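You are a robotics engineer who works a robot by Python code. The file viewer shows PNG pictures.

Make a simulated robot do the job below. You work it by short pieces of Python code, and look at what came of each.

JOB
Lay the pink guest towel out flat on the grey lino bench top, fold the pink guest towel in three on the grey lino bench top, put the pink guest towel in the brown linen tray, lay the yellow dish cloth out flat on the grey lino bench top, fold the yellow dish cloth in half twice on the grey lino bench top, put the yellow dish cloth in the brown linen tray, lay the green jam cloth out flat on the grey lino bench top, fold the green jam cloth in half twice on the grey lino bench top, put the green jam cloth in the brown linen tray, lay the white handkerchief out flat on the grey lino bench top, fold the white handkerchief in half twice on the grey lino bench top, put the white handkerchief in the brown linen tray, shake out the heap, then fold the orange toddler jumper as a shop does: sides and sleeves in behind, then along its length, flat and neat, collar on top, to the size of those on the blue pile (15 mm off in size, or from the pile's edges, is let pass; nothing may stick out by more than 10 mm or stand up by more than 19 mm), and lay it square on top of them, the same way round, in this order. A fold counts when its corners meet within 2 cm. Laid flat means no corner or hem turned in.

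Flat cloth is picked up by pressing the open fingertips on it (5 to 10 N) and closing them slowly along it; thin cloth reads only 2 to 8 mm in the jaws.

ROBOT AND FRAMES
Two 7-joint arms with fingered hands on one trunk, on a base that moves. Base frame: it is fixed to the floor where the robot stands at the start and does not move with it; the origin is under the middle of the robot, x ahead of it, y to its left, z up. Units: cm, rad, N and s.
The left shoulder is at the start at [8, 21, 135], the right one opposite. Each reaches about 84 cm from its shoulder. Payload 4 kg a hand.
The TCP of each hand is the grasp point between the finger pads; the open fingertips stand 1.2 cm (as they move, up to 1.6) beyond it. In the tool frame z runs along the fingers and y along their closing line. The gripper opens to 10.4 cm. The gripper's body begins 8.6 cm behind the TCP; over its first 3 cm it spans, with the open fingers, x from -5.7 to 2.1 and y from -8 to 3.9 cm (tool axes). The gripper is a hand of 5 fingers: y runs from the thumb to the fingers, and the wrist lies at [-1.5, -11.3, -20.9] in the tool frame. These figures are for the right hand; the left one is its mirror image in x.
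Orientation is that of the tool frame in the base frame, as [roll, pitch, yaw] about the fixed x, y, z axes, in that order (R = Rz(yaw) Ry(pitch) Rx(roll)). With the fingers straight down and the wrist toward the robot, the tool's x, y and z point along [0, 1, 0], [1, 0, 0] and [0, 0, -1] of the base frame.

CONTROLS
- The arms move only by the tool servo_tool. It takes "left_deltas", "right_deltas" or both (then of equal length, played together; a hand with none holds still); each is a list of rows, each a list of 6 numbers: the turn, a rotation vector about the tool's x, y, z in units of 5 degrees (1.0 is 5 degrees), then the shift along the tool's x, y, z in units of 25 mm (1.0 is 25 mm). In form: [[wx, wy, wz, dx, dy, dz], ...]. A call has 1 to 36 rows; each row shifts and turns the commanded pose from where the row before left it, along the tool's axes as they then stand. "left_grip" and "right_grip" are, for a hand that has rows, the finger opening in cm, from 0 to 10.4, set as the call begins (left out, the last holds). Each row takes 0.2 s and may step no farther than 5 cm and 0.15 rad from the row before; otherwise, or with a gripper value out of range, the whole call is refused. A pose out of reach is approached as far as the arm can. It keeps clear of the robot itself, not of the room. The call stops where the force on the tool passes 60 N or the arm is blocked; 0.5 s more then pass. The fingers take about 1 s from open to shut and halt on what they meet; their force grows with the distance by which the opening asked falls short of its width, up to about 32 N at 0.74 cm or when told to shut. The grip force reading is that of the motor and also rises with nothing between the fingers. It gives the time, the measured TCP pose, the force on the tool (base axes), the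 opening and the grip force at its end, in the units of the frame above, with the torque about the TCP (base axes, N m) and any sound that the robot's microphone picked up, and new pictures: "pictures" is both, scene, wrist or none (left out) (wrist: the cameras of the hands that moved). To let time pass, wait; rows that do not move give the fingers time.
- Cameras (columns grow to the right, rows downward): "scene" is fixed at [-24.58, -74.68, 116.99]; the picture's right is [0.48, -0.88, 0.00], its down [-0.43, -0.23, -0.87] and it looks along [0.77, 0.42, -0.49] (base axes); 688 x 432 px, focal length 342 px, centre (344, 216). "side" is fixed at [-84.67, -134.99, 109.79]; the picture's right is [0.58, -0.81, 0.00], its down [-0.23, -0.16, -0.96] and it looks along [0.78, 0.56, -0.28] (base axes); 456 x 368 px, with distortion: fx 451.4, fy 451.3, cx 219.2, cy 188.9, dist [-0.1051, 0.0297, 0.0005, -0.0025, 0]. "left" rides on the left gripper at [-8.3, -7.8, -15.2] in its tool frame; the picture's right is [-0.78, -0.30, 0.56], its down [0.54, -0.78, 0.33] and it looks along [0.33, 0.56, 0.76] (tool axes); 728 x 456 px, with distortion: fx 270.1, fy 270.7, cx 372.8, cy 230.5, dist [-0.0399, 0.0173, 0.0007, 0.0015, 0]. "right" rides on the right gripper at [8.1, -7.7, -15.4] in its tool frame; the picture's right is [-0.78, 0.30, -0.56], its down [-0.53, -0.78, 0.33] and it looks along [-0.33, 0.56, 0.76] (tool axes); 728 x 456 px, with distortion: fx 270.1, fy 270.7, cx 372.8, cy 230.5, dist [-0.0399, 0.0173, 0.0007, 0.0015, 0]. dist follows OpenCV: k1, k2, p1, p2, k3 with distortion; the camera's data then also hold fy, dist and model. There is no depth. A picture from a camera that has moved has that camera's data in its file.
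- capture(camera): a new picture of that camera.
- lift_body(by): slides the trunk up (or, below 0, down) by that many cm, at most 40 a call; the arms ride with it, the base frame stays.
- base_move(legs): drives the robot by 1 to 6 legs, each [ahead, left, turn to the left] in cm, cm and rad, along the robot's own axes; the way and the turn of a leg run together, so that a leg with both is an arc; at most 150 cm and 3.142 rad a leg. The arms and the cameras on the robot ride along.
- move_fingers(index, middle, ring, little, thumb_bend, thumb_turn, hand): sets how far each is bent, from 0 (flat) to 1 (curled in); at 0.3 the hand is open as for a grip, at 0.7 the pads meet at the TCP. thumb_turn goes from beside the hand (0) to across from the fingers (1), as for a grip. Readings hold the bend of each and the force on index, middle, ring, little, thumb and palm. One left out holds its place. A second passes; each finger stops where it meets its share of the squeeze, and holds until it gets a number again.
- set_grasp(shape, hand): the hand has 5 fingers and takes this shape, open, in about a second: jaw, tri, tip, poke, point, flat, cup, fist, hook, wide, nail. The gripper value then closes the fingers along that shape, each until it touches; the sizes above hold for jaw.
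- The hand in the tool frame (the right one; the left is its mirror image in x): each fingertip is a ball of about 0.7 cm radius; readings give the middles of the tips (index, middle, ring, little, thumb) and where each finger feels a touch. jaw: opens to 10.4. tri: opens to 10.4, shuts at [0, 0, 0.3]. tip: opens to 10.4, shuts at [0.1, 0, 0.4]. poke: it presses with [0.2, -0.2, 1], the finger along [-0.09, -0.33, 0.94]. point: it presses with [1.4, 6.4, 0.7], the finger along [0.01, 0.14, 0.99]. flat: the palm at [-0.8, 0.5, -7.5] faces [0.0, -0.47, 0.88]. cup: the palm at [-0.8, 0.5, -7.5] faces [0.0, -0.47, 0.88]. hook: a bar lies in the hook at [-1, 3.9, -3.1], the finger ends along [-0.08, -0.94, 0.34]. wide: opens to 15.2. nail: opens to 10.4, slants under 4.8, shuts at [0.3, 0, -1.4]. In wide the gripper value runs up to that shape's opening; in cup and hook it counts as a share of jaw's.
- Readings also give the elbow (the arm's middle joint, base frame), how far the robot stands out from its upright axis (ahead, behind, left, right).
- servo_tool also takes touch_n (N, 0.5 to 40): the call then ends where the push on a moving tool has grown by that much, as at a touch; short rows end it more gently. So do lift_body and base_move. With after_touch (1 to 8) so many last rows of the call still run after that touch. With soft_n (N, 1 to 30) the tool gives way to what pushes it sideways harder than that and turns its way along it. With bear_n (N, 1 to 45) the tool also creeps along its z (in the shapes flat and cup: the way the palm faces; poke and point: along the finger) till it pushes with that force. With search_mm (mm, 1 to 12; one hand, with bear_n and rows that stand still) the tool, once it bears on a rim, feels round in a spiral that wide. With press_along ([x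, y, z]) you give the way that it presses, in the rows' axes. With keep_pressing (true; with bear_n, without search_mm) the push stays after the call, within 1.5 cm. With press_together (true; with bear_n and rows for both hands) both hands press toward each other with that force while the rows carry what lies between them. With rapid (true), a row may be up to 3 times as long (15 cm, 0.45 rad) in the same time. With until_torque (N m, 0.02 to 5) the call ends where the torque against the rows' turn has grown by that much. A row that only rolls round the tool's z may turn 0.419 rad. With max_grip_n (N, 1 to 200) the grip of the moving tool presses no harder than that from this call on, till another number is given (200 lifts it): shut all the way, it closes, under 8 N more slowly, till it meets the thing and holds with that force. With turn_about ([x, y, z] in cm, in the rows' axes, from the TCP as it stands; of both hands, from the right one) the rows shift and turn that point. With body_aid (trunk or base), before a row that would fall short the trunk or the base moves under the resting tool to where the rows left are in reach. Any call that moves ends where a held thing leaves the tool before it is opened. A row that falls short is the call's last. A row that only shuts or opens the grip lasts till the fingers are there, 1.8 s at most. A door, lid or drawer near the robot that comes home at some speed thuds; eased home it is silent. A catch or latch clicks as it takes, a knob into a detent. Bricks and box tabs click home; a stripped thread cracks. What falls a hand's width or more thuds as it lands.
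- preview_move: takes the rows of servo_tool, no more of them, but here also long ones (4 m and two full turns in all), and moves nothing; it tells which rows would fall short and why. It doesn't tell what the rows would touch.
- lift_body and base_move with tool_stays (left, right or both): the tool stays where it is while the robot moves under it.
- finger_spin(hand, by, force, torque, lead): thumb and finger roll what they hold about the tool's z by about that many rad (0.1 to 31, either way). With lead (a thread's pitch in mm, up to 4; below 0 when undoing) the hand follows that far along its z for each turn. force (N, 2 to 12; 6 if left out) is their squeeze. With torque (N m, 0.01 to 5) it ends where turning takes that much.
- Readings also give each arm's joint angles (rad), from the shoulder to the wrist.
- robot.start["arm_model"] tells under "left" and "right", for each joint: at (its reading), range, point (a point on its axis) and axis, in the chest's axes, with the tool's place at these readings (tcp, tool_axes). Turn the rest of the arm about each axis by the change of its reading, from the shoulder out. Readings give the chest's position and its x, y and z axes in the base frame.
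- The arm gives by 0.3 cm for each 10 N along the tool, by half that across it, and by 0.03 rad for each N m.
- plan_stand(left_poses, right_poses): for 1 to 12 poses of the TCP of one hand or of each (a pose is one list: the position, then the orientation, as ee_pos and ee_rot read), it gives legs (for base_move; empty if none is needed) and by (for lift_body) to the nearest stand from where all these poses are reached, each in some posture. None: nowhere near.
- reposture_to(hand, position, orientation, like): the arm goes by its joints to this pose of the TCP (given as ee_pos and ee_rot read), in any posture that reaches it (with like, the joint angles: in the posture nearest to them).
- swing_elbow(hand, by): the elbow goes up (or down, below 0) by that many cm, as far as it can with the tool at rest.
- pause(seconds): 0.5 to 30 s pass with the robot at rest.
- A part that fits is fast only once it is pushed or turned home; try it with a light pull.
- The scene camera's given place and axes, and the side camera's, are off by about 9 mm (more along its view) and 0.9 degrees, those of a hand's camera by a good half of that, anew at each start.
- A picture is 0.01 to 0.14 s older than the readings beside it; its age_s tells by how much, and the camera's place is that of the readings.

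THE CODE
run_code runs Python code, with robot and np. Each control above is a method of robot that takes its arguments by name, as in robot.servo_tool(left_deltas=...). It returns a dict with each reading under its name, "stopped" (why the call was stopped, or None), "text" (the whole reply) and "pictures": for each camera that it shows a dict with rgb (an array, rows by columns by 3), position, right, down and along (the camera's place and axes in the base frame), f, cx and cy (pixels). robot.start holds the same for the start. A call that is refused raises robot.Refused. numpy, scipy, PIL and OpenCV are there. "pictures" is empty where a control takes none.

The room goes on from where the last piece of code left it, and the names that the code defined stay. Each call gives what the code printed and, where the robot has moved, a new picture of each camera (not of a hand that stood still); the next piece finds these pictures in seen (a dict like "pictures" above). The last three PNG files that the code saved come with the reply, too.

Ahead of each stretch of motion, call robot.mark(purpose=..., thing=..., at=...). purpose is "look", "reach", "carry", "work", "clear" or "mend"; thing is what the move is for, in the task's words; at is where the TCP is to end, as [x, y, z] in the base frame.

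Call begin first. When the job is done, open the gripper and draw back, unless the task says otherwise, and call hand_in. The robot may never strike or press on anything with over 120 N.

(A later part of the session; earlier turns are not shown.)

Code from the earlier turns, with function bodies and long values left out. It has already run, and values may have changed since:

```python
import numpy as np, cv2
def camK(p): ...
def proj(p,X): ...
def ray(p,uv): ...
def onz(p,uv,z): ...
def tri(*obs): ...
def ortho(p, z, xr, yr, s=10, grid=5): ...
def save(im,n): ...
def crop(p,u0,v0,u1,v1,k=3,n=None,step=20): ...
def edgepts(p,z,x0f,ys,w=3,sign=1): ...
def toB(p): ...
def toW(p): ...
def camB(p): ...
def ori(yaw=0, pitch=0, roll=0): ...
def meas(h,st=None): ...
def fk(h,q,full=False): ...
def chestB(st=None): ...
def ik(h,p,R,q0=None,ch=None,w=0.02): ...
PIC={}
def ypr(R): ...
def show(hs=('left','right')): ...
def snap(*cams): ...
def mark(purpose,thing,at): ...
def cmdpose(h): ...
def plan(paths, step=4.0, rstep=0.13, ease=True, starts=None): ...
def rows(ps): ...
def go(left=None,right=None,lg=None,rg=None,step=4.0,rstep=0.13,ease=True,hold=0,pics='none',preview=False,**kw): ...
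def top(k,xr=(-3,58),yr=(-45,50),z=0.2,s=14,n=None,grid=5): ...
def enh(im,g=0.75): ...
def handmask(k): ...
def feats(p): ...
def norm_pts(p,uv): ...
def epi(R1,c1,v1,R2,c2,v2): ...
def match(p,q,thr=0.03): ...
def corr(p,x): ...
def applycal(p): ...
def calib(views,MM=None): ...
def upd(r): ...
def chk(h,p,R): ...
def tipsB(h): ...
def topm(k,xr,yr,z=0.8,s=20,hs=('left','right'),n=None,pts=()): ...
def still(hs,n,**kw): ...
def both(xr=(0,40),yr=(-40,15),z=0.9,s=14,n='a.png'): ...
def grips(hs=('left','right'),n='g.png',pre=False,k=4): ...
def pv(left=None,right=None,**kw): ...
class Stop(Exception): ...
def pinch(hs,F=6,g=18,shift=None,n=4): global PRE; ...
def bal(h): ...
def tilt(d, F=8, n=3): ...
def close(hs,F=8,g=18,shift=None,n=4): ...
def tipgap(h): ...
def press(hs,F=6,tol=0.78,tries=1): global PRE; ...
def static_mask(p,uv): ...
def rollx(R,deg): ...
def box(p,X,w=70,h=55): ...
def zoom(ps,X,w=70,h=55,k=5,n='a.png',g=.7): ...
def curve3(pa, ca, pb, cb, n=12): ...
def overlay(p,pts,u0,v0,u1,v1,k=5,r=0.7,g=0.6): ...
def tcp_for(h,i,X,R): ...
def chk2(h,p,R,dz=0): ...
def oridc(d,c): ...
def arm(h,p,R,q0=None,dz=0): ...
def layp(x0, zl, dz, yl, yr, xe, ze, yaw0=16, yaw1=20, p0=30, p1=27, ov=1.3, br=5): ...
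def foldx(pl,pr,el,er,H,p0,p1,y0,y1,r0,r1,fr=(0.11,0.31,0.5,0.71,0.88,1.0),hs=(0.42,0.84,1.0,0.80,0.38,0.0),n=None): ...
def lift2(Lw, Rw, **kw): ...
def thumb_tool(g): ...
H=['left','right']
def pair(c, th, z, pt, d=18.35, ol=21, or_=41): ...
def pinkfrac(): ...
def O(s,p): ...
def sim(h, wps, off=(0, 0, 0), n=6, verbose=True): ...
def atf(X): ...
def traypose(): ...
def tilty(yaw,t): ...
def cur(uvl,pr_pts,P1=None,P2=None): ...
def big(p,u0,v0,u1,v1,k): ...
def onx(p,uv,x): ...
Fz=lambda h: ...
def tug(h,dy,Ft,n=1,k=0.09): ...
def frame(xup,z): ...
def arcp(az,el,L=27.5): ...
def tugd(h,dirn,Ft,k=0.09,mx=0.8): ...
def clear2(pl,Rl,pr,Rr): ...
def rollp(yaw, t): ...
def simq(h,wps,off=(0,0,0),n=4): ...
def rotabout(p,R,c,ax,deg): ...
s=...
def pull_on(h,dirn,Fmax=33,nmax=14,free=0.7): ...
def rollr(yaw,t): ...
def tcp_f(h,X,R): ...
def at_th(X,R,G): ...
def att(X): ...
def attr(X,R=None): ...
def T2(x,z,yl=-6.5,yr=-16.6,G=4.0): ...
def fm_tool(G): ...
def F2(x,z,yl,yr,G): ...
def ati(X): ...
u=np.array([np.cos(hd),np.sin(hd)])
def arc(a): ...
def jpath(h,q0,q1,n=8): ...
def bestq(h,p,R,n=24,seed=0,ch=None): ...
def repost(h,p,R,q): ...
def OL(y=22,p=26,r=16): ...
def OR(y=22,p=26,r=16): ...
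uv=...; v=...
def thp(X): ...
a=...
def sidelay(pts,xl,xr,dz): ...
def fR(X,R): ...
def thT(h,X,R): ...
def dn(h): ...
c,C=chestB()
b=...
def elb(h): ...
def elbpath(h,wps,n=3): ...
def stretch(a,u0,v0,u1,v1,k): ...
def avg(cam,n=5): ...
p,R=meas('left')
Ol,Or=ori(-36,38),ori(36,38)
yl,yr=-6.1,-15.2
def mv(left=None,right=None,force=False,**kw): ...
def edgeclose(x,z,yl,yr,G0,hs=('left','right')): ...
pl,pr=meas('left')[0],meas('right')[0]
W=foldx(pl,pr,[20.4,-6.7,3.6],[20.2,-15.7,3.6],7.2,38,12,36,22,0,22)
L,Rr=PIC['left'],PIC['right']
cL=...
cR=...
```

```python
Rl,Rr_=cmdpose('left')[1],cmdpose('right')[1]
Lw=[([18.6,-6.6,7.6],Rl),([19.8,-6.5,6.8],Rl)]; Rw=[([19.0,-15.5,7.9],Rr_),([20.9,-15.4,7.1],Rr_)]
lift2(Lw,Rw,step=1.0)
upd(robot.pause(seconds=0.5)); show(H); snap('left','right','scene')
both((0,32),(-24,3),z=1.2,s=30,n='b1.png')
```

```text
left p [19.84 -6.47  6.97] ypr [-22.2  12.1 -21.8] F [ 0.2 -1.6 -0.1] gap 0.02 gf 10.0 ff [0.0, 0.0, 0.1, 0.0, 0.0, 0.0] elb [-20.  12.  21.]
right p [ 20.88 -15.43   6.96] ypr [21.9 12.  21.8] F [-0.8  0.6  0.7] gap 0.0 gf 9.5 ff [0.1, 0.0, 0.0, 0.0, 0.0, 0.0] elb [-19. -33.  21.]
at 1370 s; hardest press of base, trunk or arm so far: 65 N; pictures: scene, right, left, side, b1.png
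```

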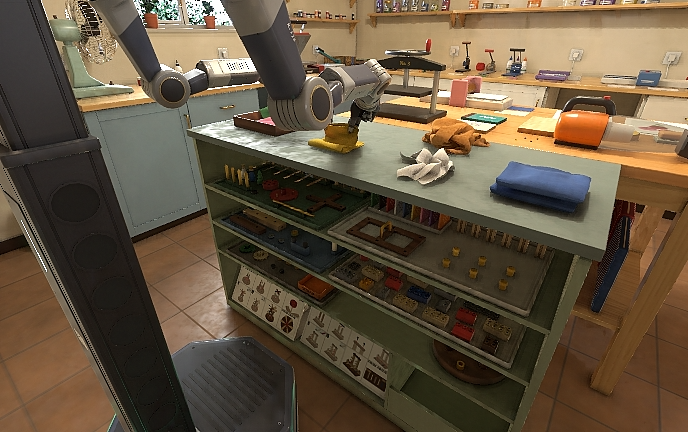

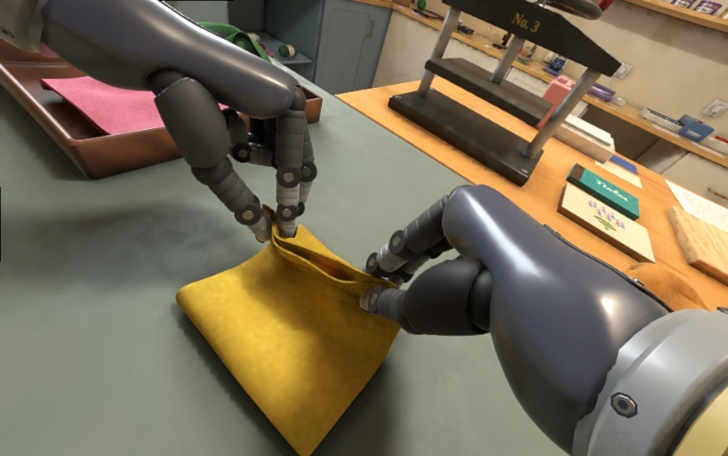

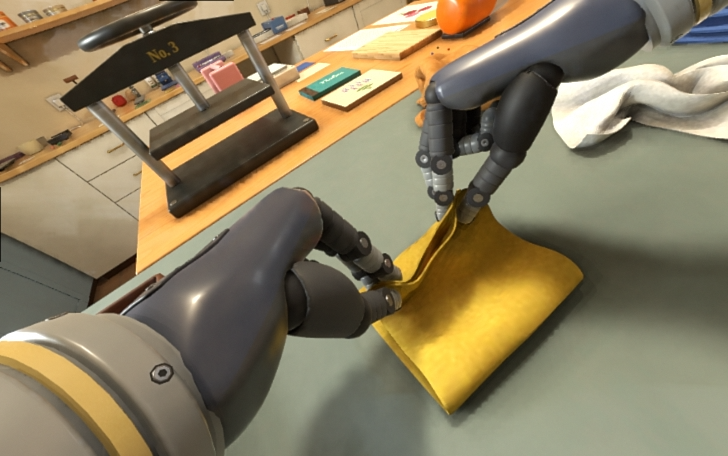

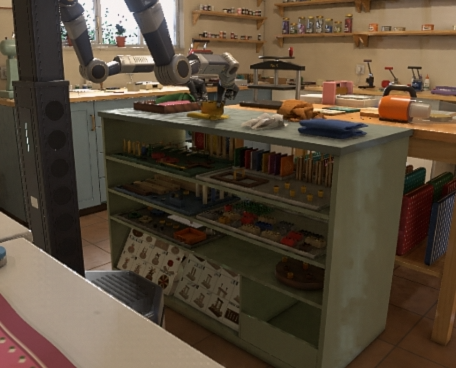

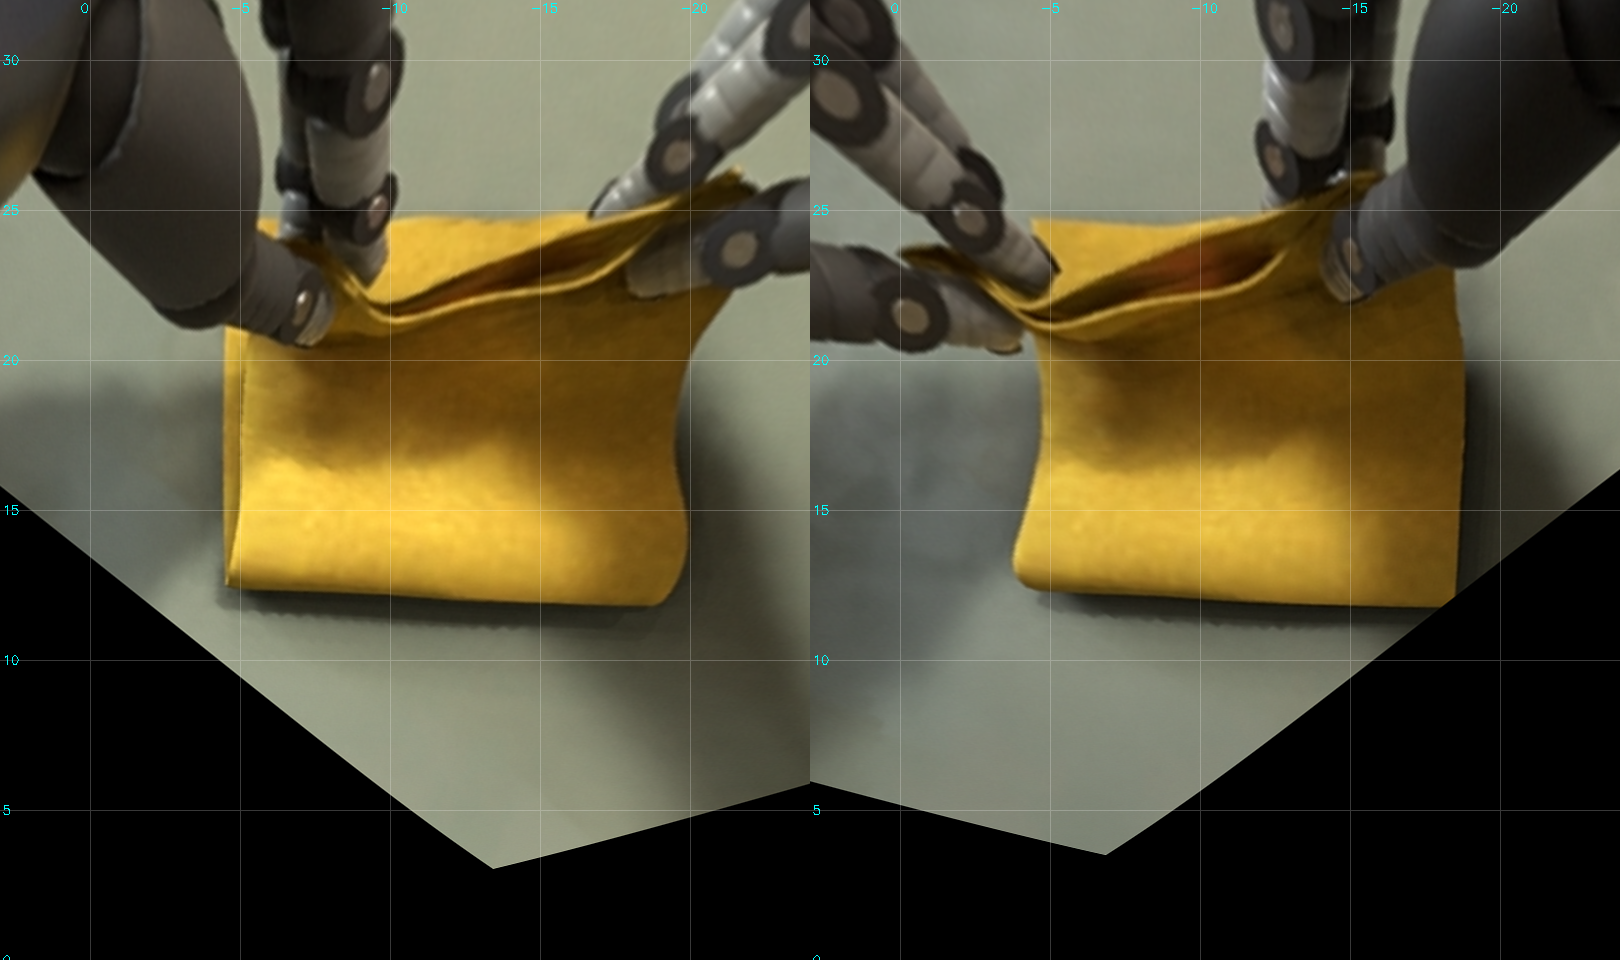

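```python
save(np.hstack([enh(crop(PIC['left'],340,170,600,430,4,step=10),0.8)[:1040,:960],enh(crop(PIC['right'],170,196,410,456,4,step=10),0.8)]),'a1.png')
```

```text
at 1370 s; hardest press of base, trunk or arm so far: 65 N; pictures: a1.png
```

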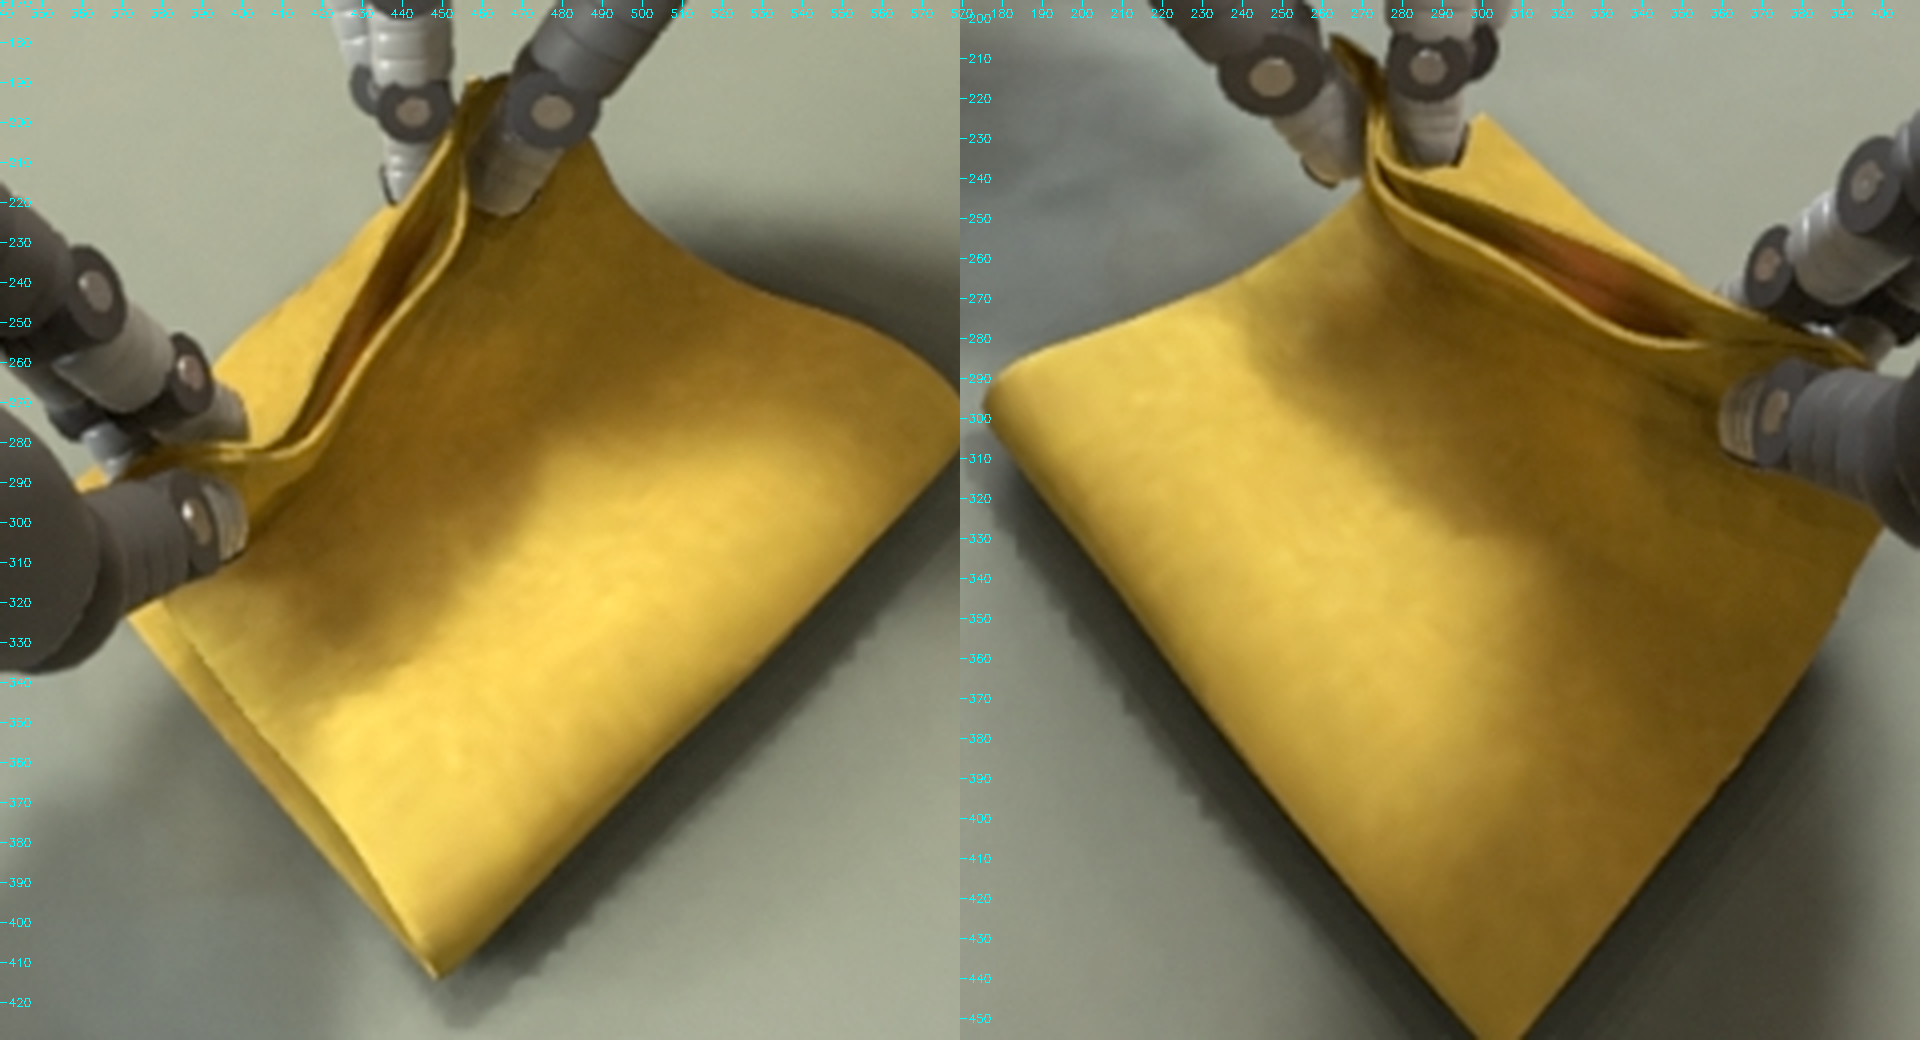

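```python
def ony(p,uv,y):
    c,v=ray(p,uv); return c+v*(y-c[1])/v[1]
L,Rr=PIC['left'],PIC['right']
eL=np.array([ony(Rr,uv,y) for uv,y in (((176,298),-4.6),((180,288),-4.7),((192,282),-4.8),((215,274),-5.0),((240,264),-5.2),((258,254),-5.3),((270,244),-5.3))]+[ony(Rr,(262,205),-5.6)]); print(eL.round(1))
eR=np.array([ony(L,uv,y) for uv,y in (((583,275),-18.4),((577,266),-18.5),((560,252),-18.5),((535,244),-18.6),((510,233),-18.7),((495,219),-18.7),((487,204),-18.6))]+[ony(L,(467,188),-17.2)]); print(eR.round(1))
for e in (eL,eR): print(np.linalg.norm(np.diff(e,axis=0),axis=1).sum())
```

```text
[[12.4 -4.6  1.6]
 [12.8 -4.7  2.6]
 [13.6 -4.8  2.7]
 [15.2 -5.   2.3]
 [17.2 -5.2  2. ]
 [18.9 -5.3  2. ]
 [20.1 -5.3  2.4]
 [19.1 -5.6  7.9]]
[[ 11.8 -18.4   2.1]
 [ 12.4 -18.5   2.6]
 [ 13.7 -18.5   3.2]
 [ 15.7 -18.6   2.5]
 [ 17.9 -18.7   2.2]
 [ 19.5 -18.7   3. ]
 [ 20.3 -18.6   4.6]
 [ 21.1 -17.2   7.1]]
14.170127602432084
13.054441733101322
at 1370 s; hardest press of base, trunk or arm so far: 65 N; pictures: none, as the robot has not moved
```

```python
Ol2,Or2=ori(-22,6,-22),ori(22,6,22)
Lw=[([21.3,-6.4,5.0],ori(-22,9,-22)),([22.6,-6.3,3.6],Ol2)]; Rw=[([21.4,-15.3,5.1],ori(22,9,22)),([21.9,-15.3,3.6],Or2)]
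lift2(Lw,Rw,step=1.0)
snap('left','right'); both((0,32),(-24,3),z=1.2,s=30,n='a1.png')
tl,tr=tipsB('left')[4],tipsB('right')[4]; print(tl.round(1),tr.round(1))
G=2.6
Lw=[(at_th(tl+[0.3,0,0.1],Ol2,G),Ol2)]; Rw=[(at_th(tr+[0.3,0,0.1],Or2,G),Or2)]
print(clear2(*Lw[0],*Rw[0]))
lift2(Lw,Rw,step=0.5,lg=G,rg=G,hold=1)
upd(robot.pause(seconds=0.5)); show(H); snap('left','right','scene')
both((0,32),(-24,3),z=1.2,s=30,n='b1.png')
```

```text
[21.7 -6.1  3.1] [ 20.9 -15.5   3.1]
(np.float64(4.2007433500447195), 1, 1)
left p [23.87 -6.76  3.7 ] ypr [-21.9   6.  -21.8] F [-0.3 -0.1  0.4] gap 2.54 gf 0.1 ff [0.0, 0.0, 0.0, 0.0, 0.0, 0.0] elb [-15.  11.  25.]
right p [ 23.23 -14.9    3.76] ypr [22.   5.8 22.1] F [-0.1 -0.1  0.5] gap 2.71 gf 0.1 ff [0.0, 0.0, 0.0, 0.0, 0.1, 0.0] elb [-15. -33.  24.]
at 1374 s; hardest press of base, trunk or arm so far: 65 N; pictures: scene, right, left, side, a1.png, b1.png
```

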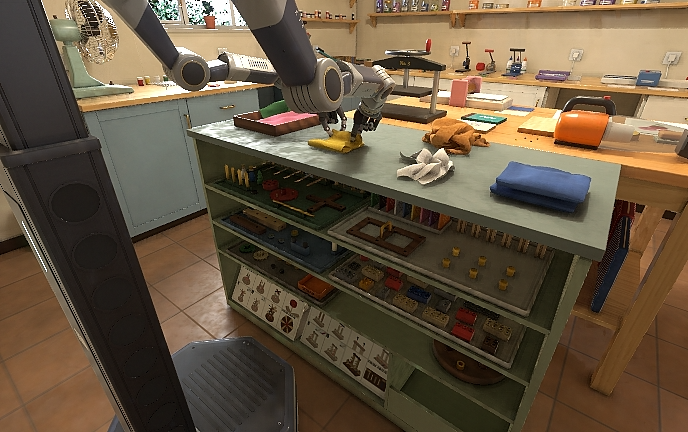

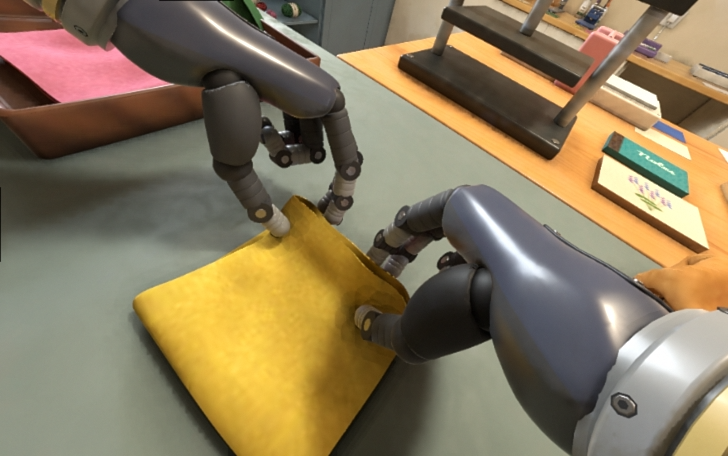

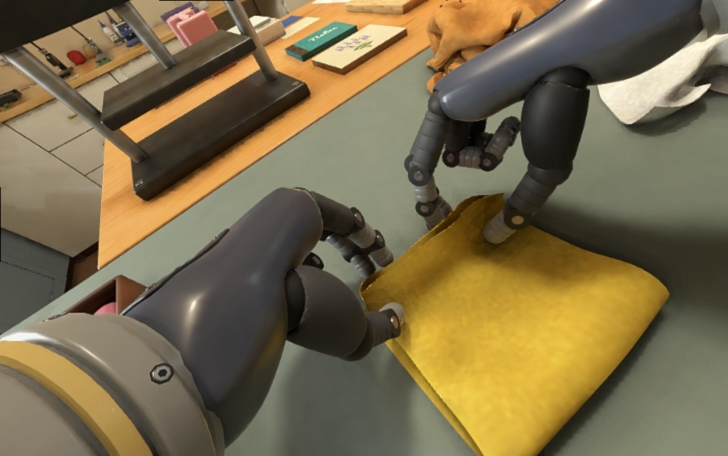

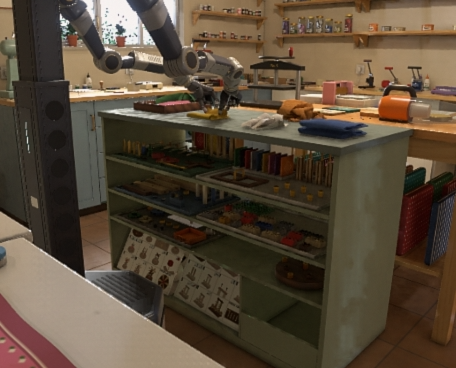

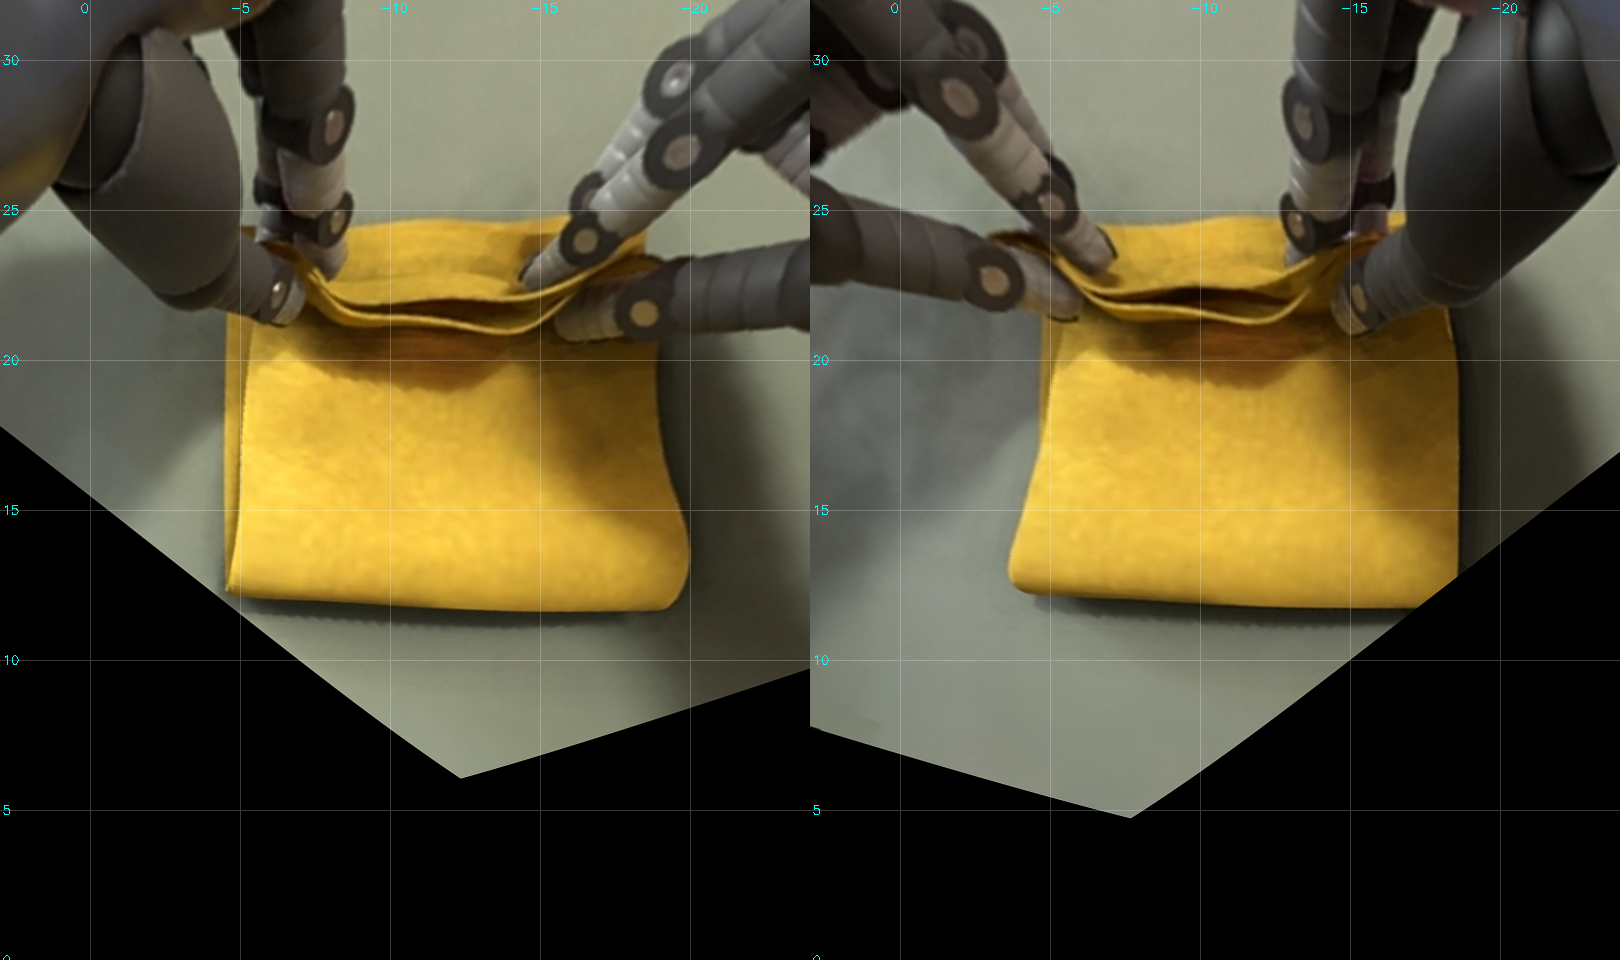

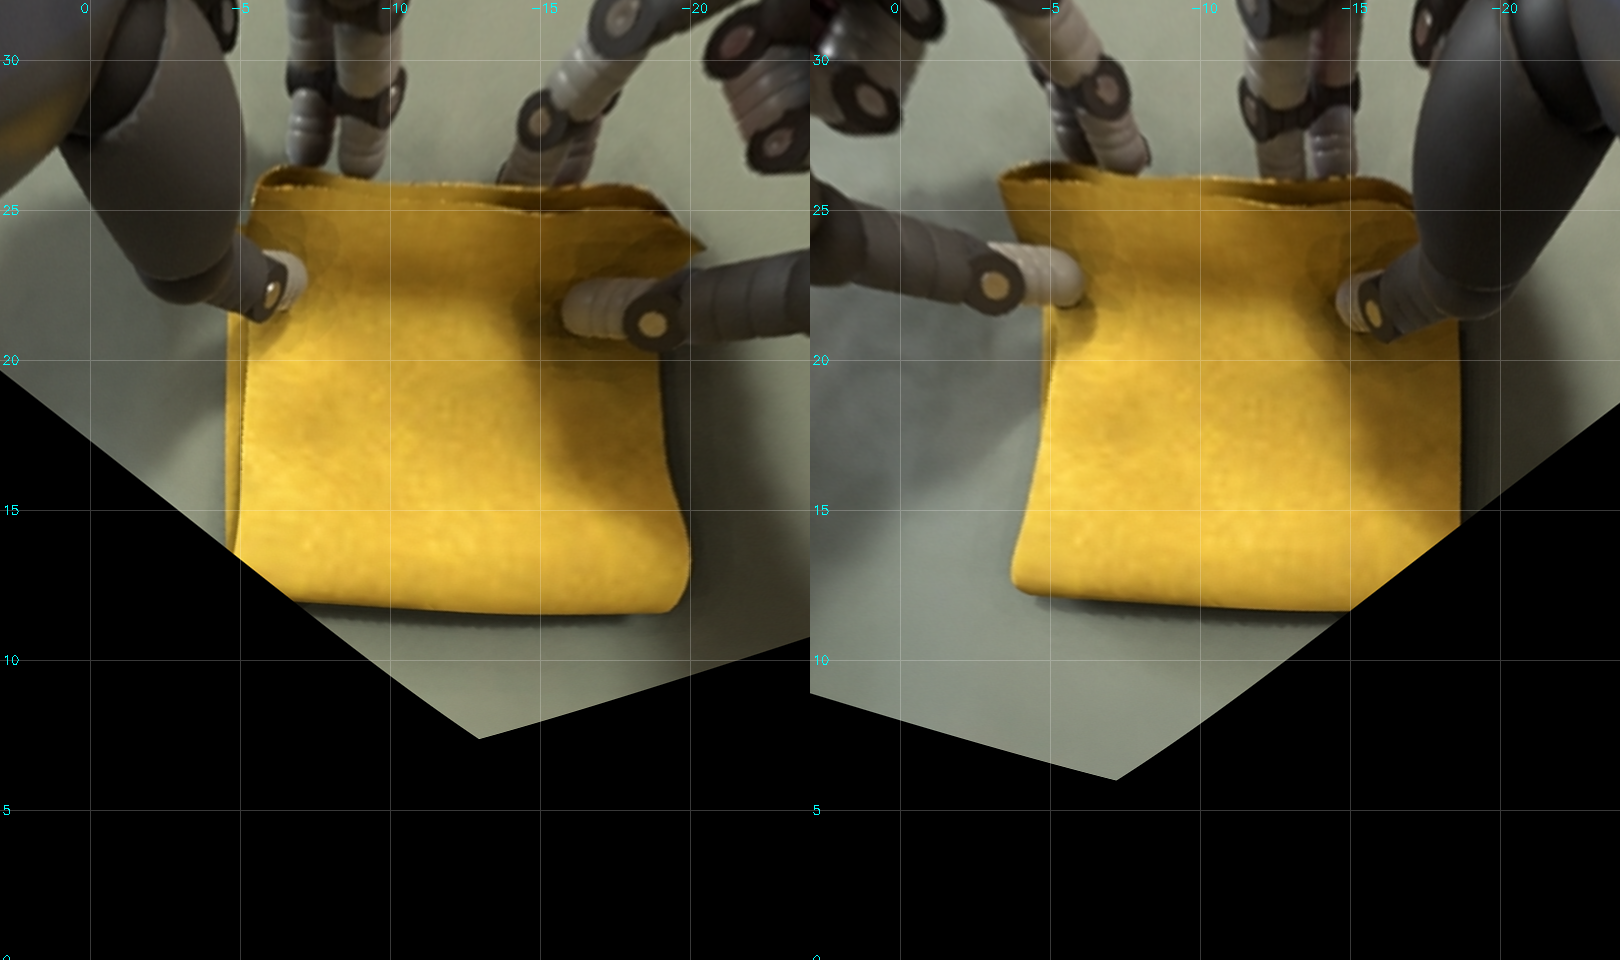

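```python
import inspect
show(H)
```

```text
left p [23.87 -6.76  3.7 ] ypr [-21.9   6.  -21.8] F [-0.3 -0.1  0.4] gap 2.54 gf 0.1 ff [0.0, 0.0, 0.0, 0.0, 0.0, 0.0] elb [-15.  11.  25.]
right p [ 23.23 -14.9    3.76] ypr [22.   5.8 22.1] F [-0.1 -0.1  0.5] gap 2.71 gf 0.1 ff [0.0, 0.0, 0.0, 0.0, 0.1, 0.0] elb [-15. -33.  24.]
at 1374 s; hardest press of base, trunk or arm so far: 65 N; pictures: none, as the robot has not moved
```

```python
snap('left','right','scene')
save(np.vstack([PIC['left']['rgb'],PIC['right']['rgb']]),'a1.png')
print(tipsB('left').round(1)); print(tipsB('right').round(1))
```

```text
[[25.3 -8.4  3.8]
 [25.9 -7.   3.2]
 [24.4 -2.2  7.8]
 [24.8 -1.   8. ]
 [21.9 -6.1  3.2]]
[[ 24.7 -13.3   3.9]
 [ 25.4 -14.7   3.2]
 [ 23.9 -19.4   8. ]
 [ 24.1 -20.6   8.1]
 [ 21.3 -15.6   3.3]]
at 1374 s; hardest press of base, trunk or arm so far: 65 N; pictures: a1.png
```

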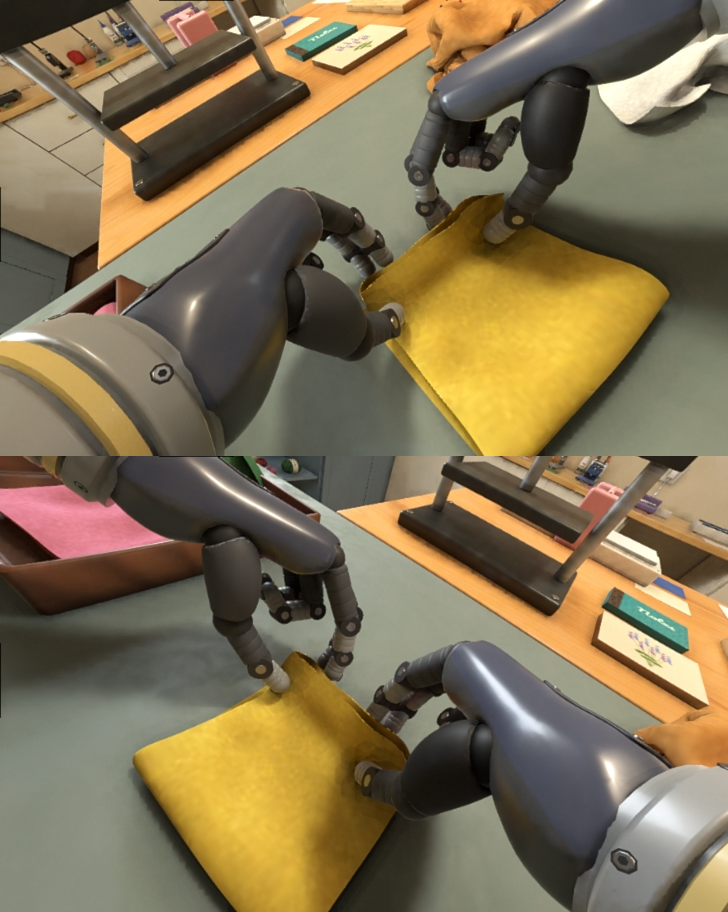

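```python
pl,Rl=cmdpose('left'); pr,Rr=cmdpose('right')
mark('clear','yellow dish cloth',[26,-11,10])
mv(left=[(pl+[1.2,0,-0.1],Rl),(pl+[3.2,0,-0.25],Rl),(pl+[4.2,0.3,0.8],Rl)],right=[(pr+[1.2,0,-0.2],Rr),(pr+[3.6,-0.5,-0.45],Rr),(pr+[4.8,-0.8,0.6],Rr)],step=1.0)
Lw=[(pl+[4.4,0.8,3.5],Rl),([24,-3,11],ori(-22,14,-16))]; Rw=[(pr+[5,-1.2,3.5],Rr),([24,-19,11],ori(22,14,16))]
print(clear2(*Lw[-1],*Rw[-1]))
mv(left=Lw,right=Rw,step=2.5,hold=3)
snap('left','right','scene')
save(np.vstack([PIC['left']['rgb'],PIC['right']['rgb']]),'a1.png')
both((5,32),(-25,2),z=1.3,s=30,n='b1.png')
```

```text
(np.float64(11.649787081126973), 9, 9)
at 1378 s; hardest press of base, trunk or arm so far: 65 N; pictures: scene, right, left, side, a1.png, b1.png
```

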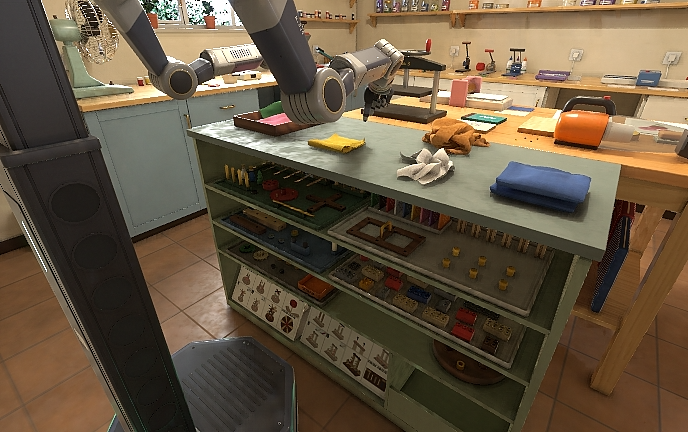

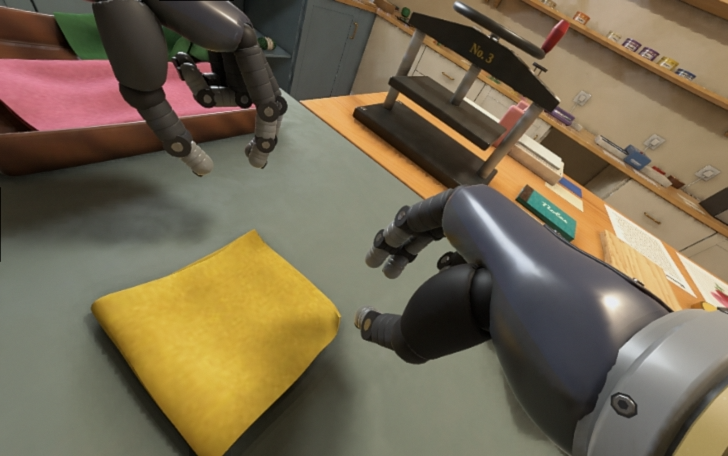

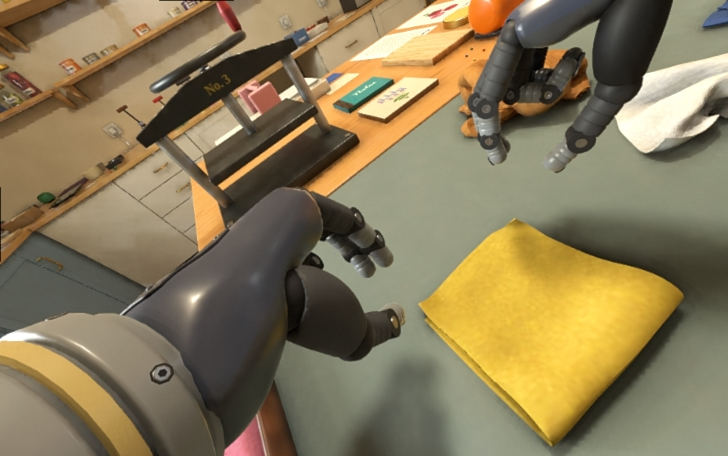

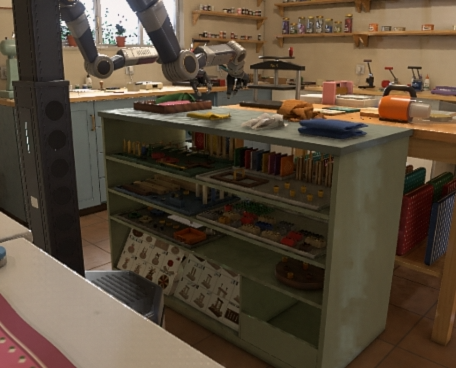

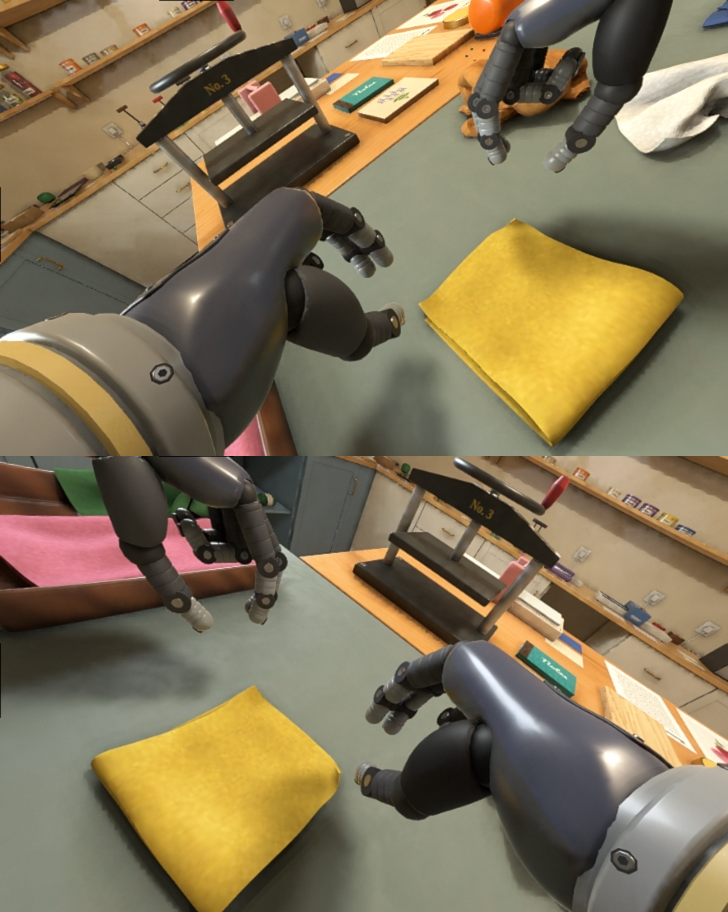

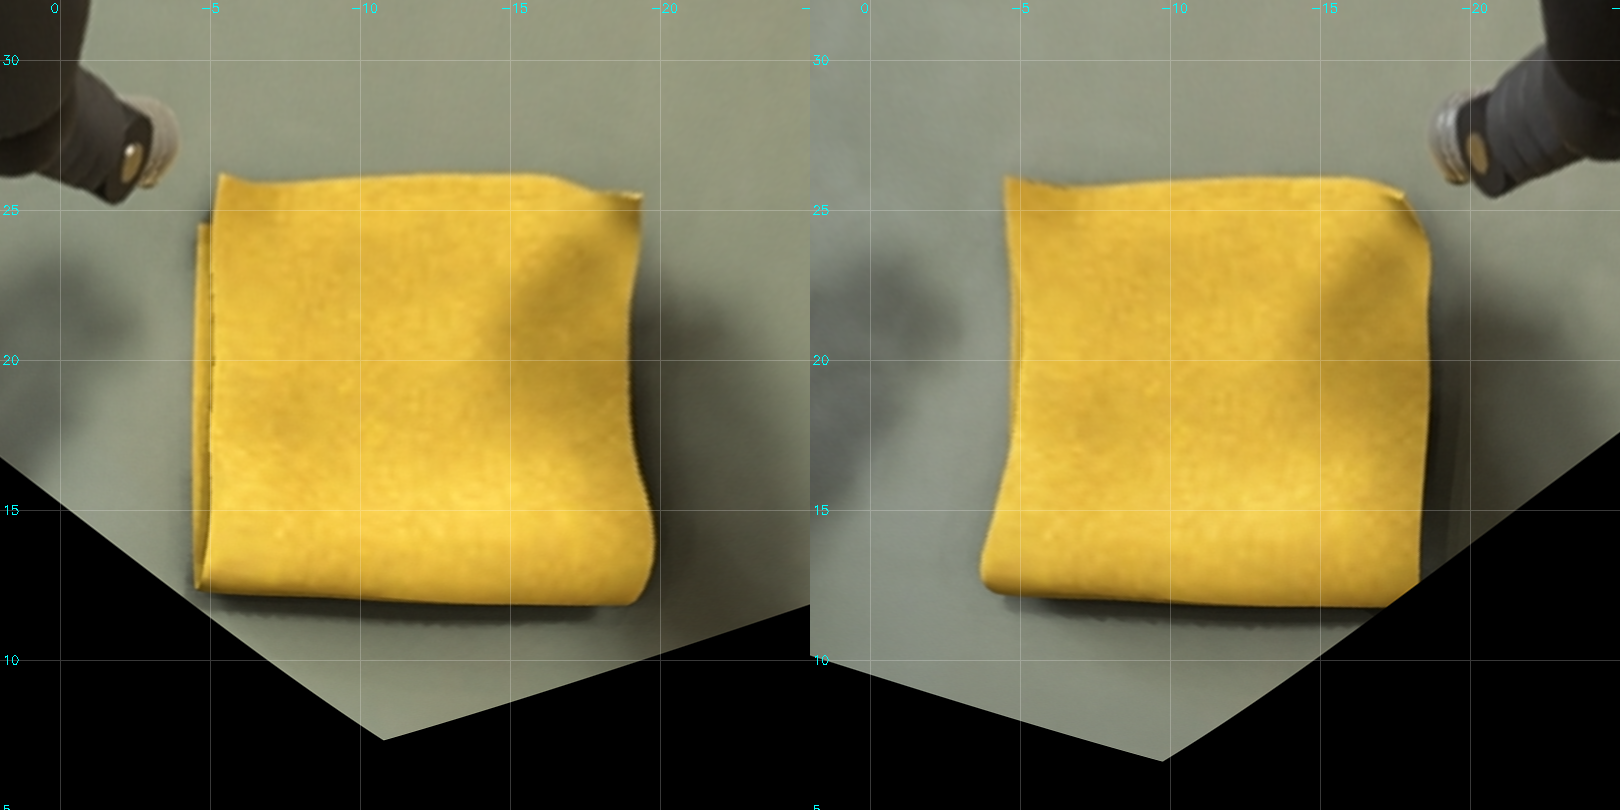

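```python
R_=avg('right'); L_=avg('left')
a=crop(R_,260,250,360,370,6,step=10); b=crop(L_,470,190,570,310,6,step=10)
s=avg('scene'); c=crop(s,300,120,380,160,12,step=10)
save(np.hstack([a,b]),'a1.png'); save(c,'b1.png')
print(tri((R_,(338,316)),(L_,(516,219))), tri((R_,(254,230)),(L_,(419,303))))
```

```text
Traceback (most recent call last):
  File "code463", line 2, in <module>
    a=crop(R_,260,250,360,370,6,step=10); b=crop(L_,470,190,570,310,6,step=10)
  File "code2", line 50, in crop
    im=np.array(Image.fromarray(p['rgb'][v0:v1,u0:u1]).resize(((u1-u0)*k,(v1-v0)*k),Image.LANCZOS))
                                ~^^^^^^^
IndexError: only integers, slices (`:`), ellipsis (`...`), numpy.newaxis (`None`) and integer or boolean arrays are valid indices
at 1378 s; hardest press of base, trunk or arm so far: 65 N; pictures: none, as the robot has not moved
```

```python
R_=PIC['right']; L_=PIC['left']
a=crop(R_,260,250,360,370,6,step=10); b=crop(L_,470,190,570,310,6,step=10)
c=crop(PIC['scene'],300,120,380,160,12,step=10)
save(np.hstack([a,b]),'a1.png'); save(c,'b1.png')
print(tri((R_,(338,316)),(L_,(516,219))), tri((R_,(254,230)),(L_,(419,303))))
```

```text
(array([ 24.1564626 , -17.79129493,   3.45417294]), [0.02, 0.02]) (array([25.48870547, -5.27250319,  2.33943153]), [0.08, 0.08])
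at 1378 s; hardest press of base, trunk or arm so far: 65 N; pictures: a1.png, b1.png
```

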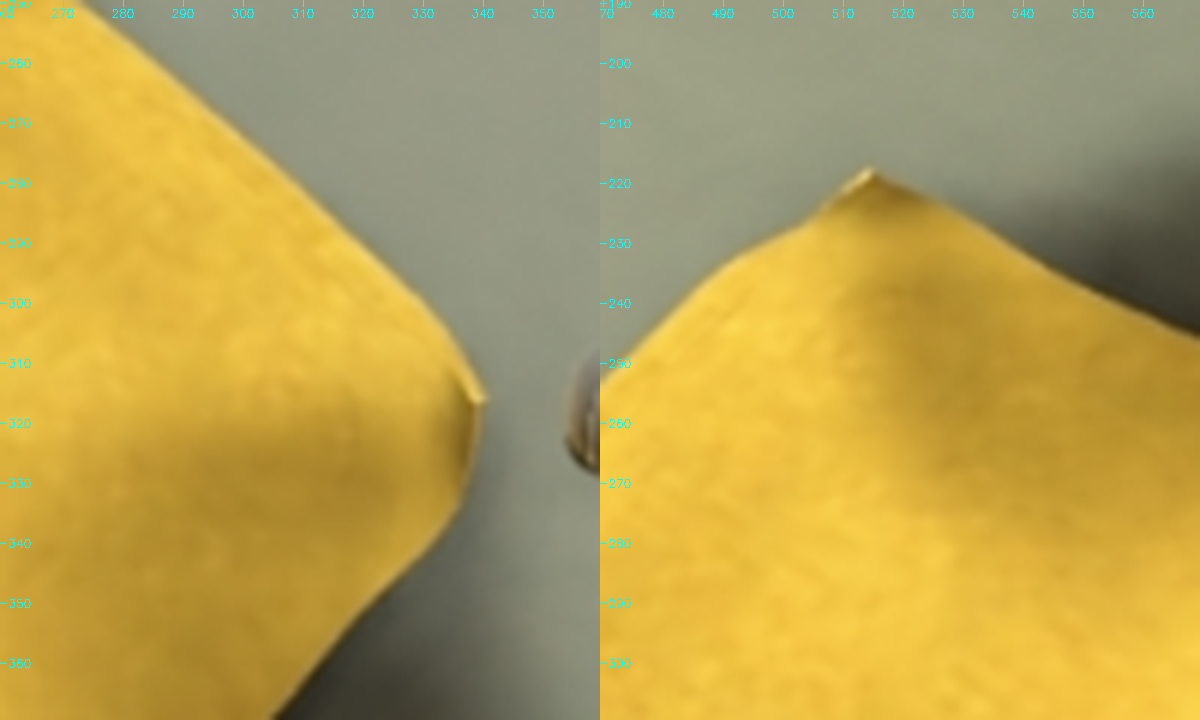

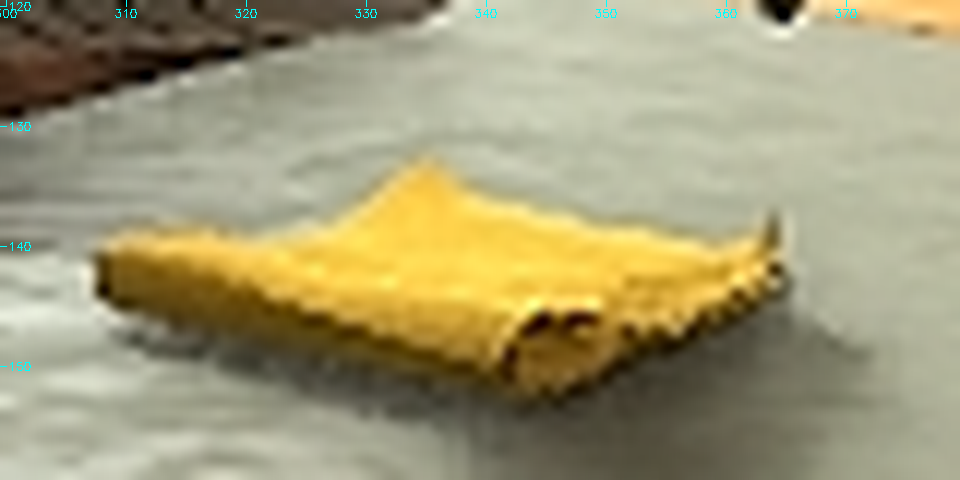

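```python
Rr=ori(72,40); w=[([25.5,-20,10],ori(45,27,8)),([28,-19.5,7.5],Rr)]
print(clear2(*cmdpose('left'),*w[-1]), elbpath('right',w)[-1].round(0))
mark('reach','yellow dish cloth',[28,-19.5,7.5])
mv(right=w,rg=0.6,hold=2)
avg('right',3); p=PIC['right']; uv=proj(p,np.array([24.3,-18,2.0])); print(uv)
u,v=[int(a) for a in np.ravel(uv)[:2]]
save(crop(p,max(0,u-80),max(0,v-60),min(728,u+80),min(456,v+60),7,step=10),'a1.png')
```

```text
(np.float64(12.306192424192776), 1, 1) [ 33. -24. -17.]
PREVIEW: right hand would fall short: row 7, 8, 9 (row 7: joint 4 at its end (1 is at the shoulder); short by 0.6 cm and 0.07 rad; the last pose is in reach with the trunk moved by -15.0 cm; with body_aid the robot looks for a place from which the rows are in reach)
Traceback (most recent call last):
  File "code465", line 4, in <module>
    mv(right=w,rg=0.6,hold=2)
    ~~^^^^^^^^^^^^^^^^^^^^^^^
  File "code452", line 6, in mv
    if not pv(left,right,**kw): raise Stop('out of reach')
                                ^^^^^^^^^^^^^^^^^^^^^^^^^^
Stop: out of reach
at 1378 s; hardest press of base, trunk or arm so far: 65 N; pictures: scene, side
```

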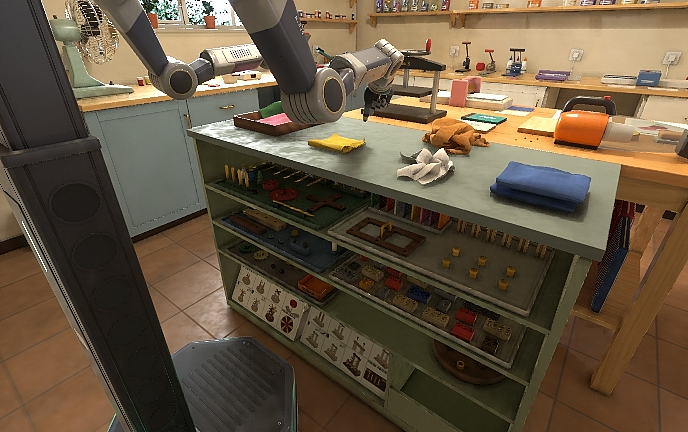

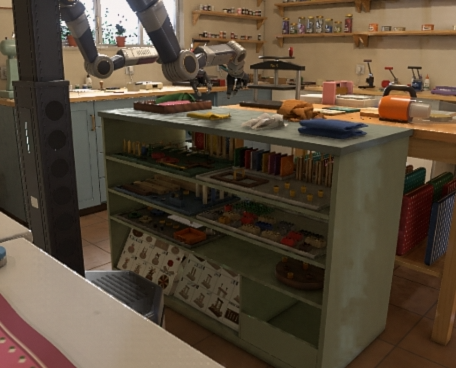

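```python
Rr=ori(60,40); w=[([24.5,-20,10],ori(42,27,8)),([25.5,-19.5,7.0],Rr)]
print(clear2(*cmdpose('left'),*w[-1]), elbpath('right',w)[-1].round(0))
mark('reach','yellow dish cloth',[25.5,-19.5,7.0])
mv(right=w,rg=0.6,hold=2)
avg('right',3); p=PIC['right']; uv=proj(p,np.array([24.3,-18,2.0])); print(uv)
u,v=[int(a) for a in np.ravel(uv)[:2]]
save(crop(p,max(0,u-80),max(0,v-60),min(728,u+80),min(456,v+60),7,step=10),'a1.png')
```

```text
(np.float64(12.383038758520293), 1, 1) [ 30. -25. -21.]
[315.54798963 316.79884502]
at 1380 s; hardest press of base, trunk or arm so far: 65 N; pictures: scene, right, side, a1.png
```

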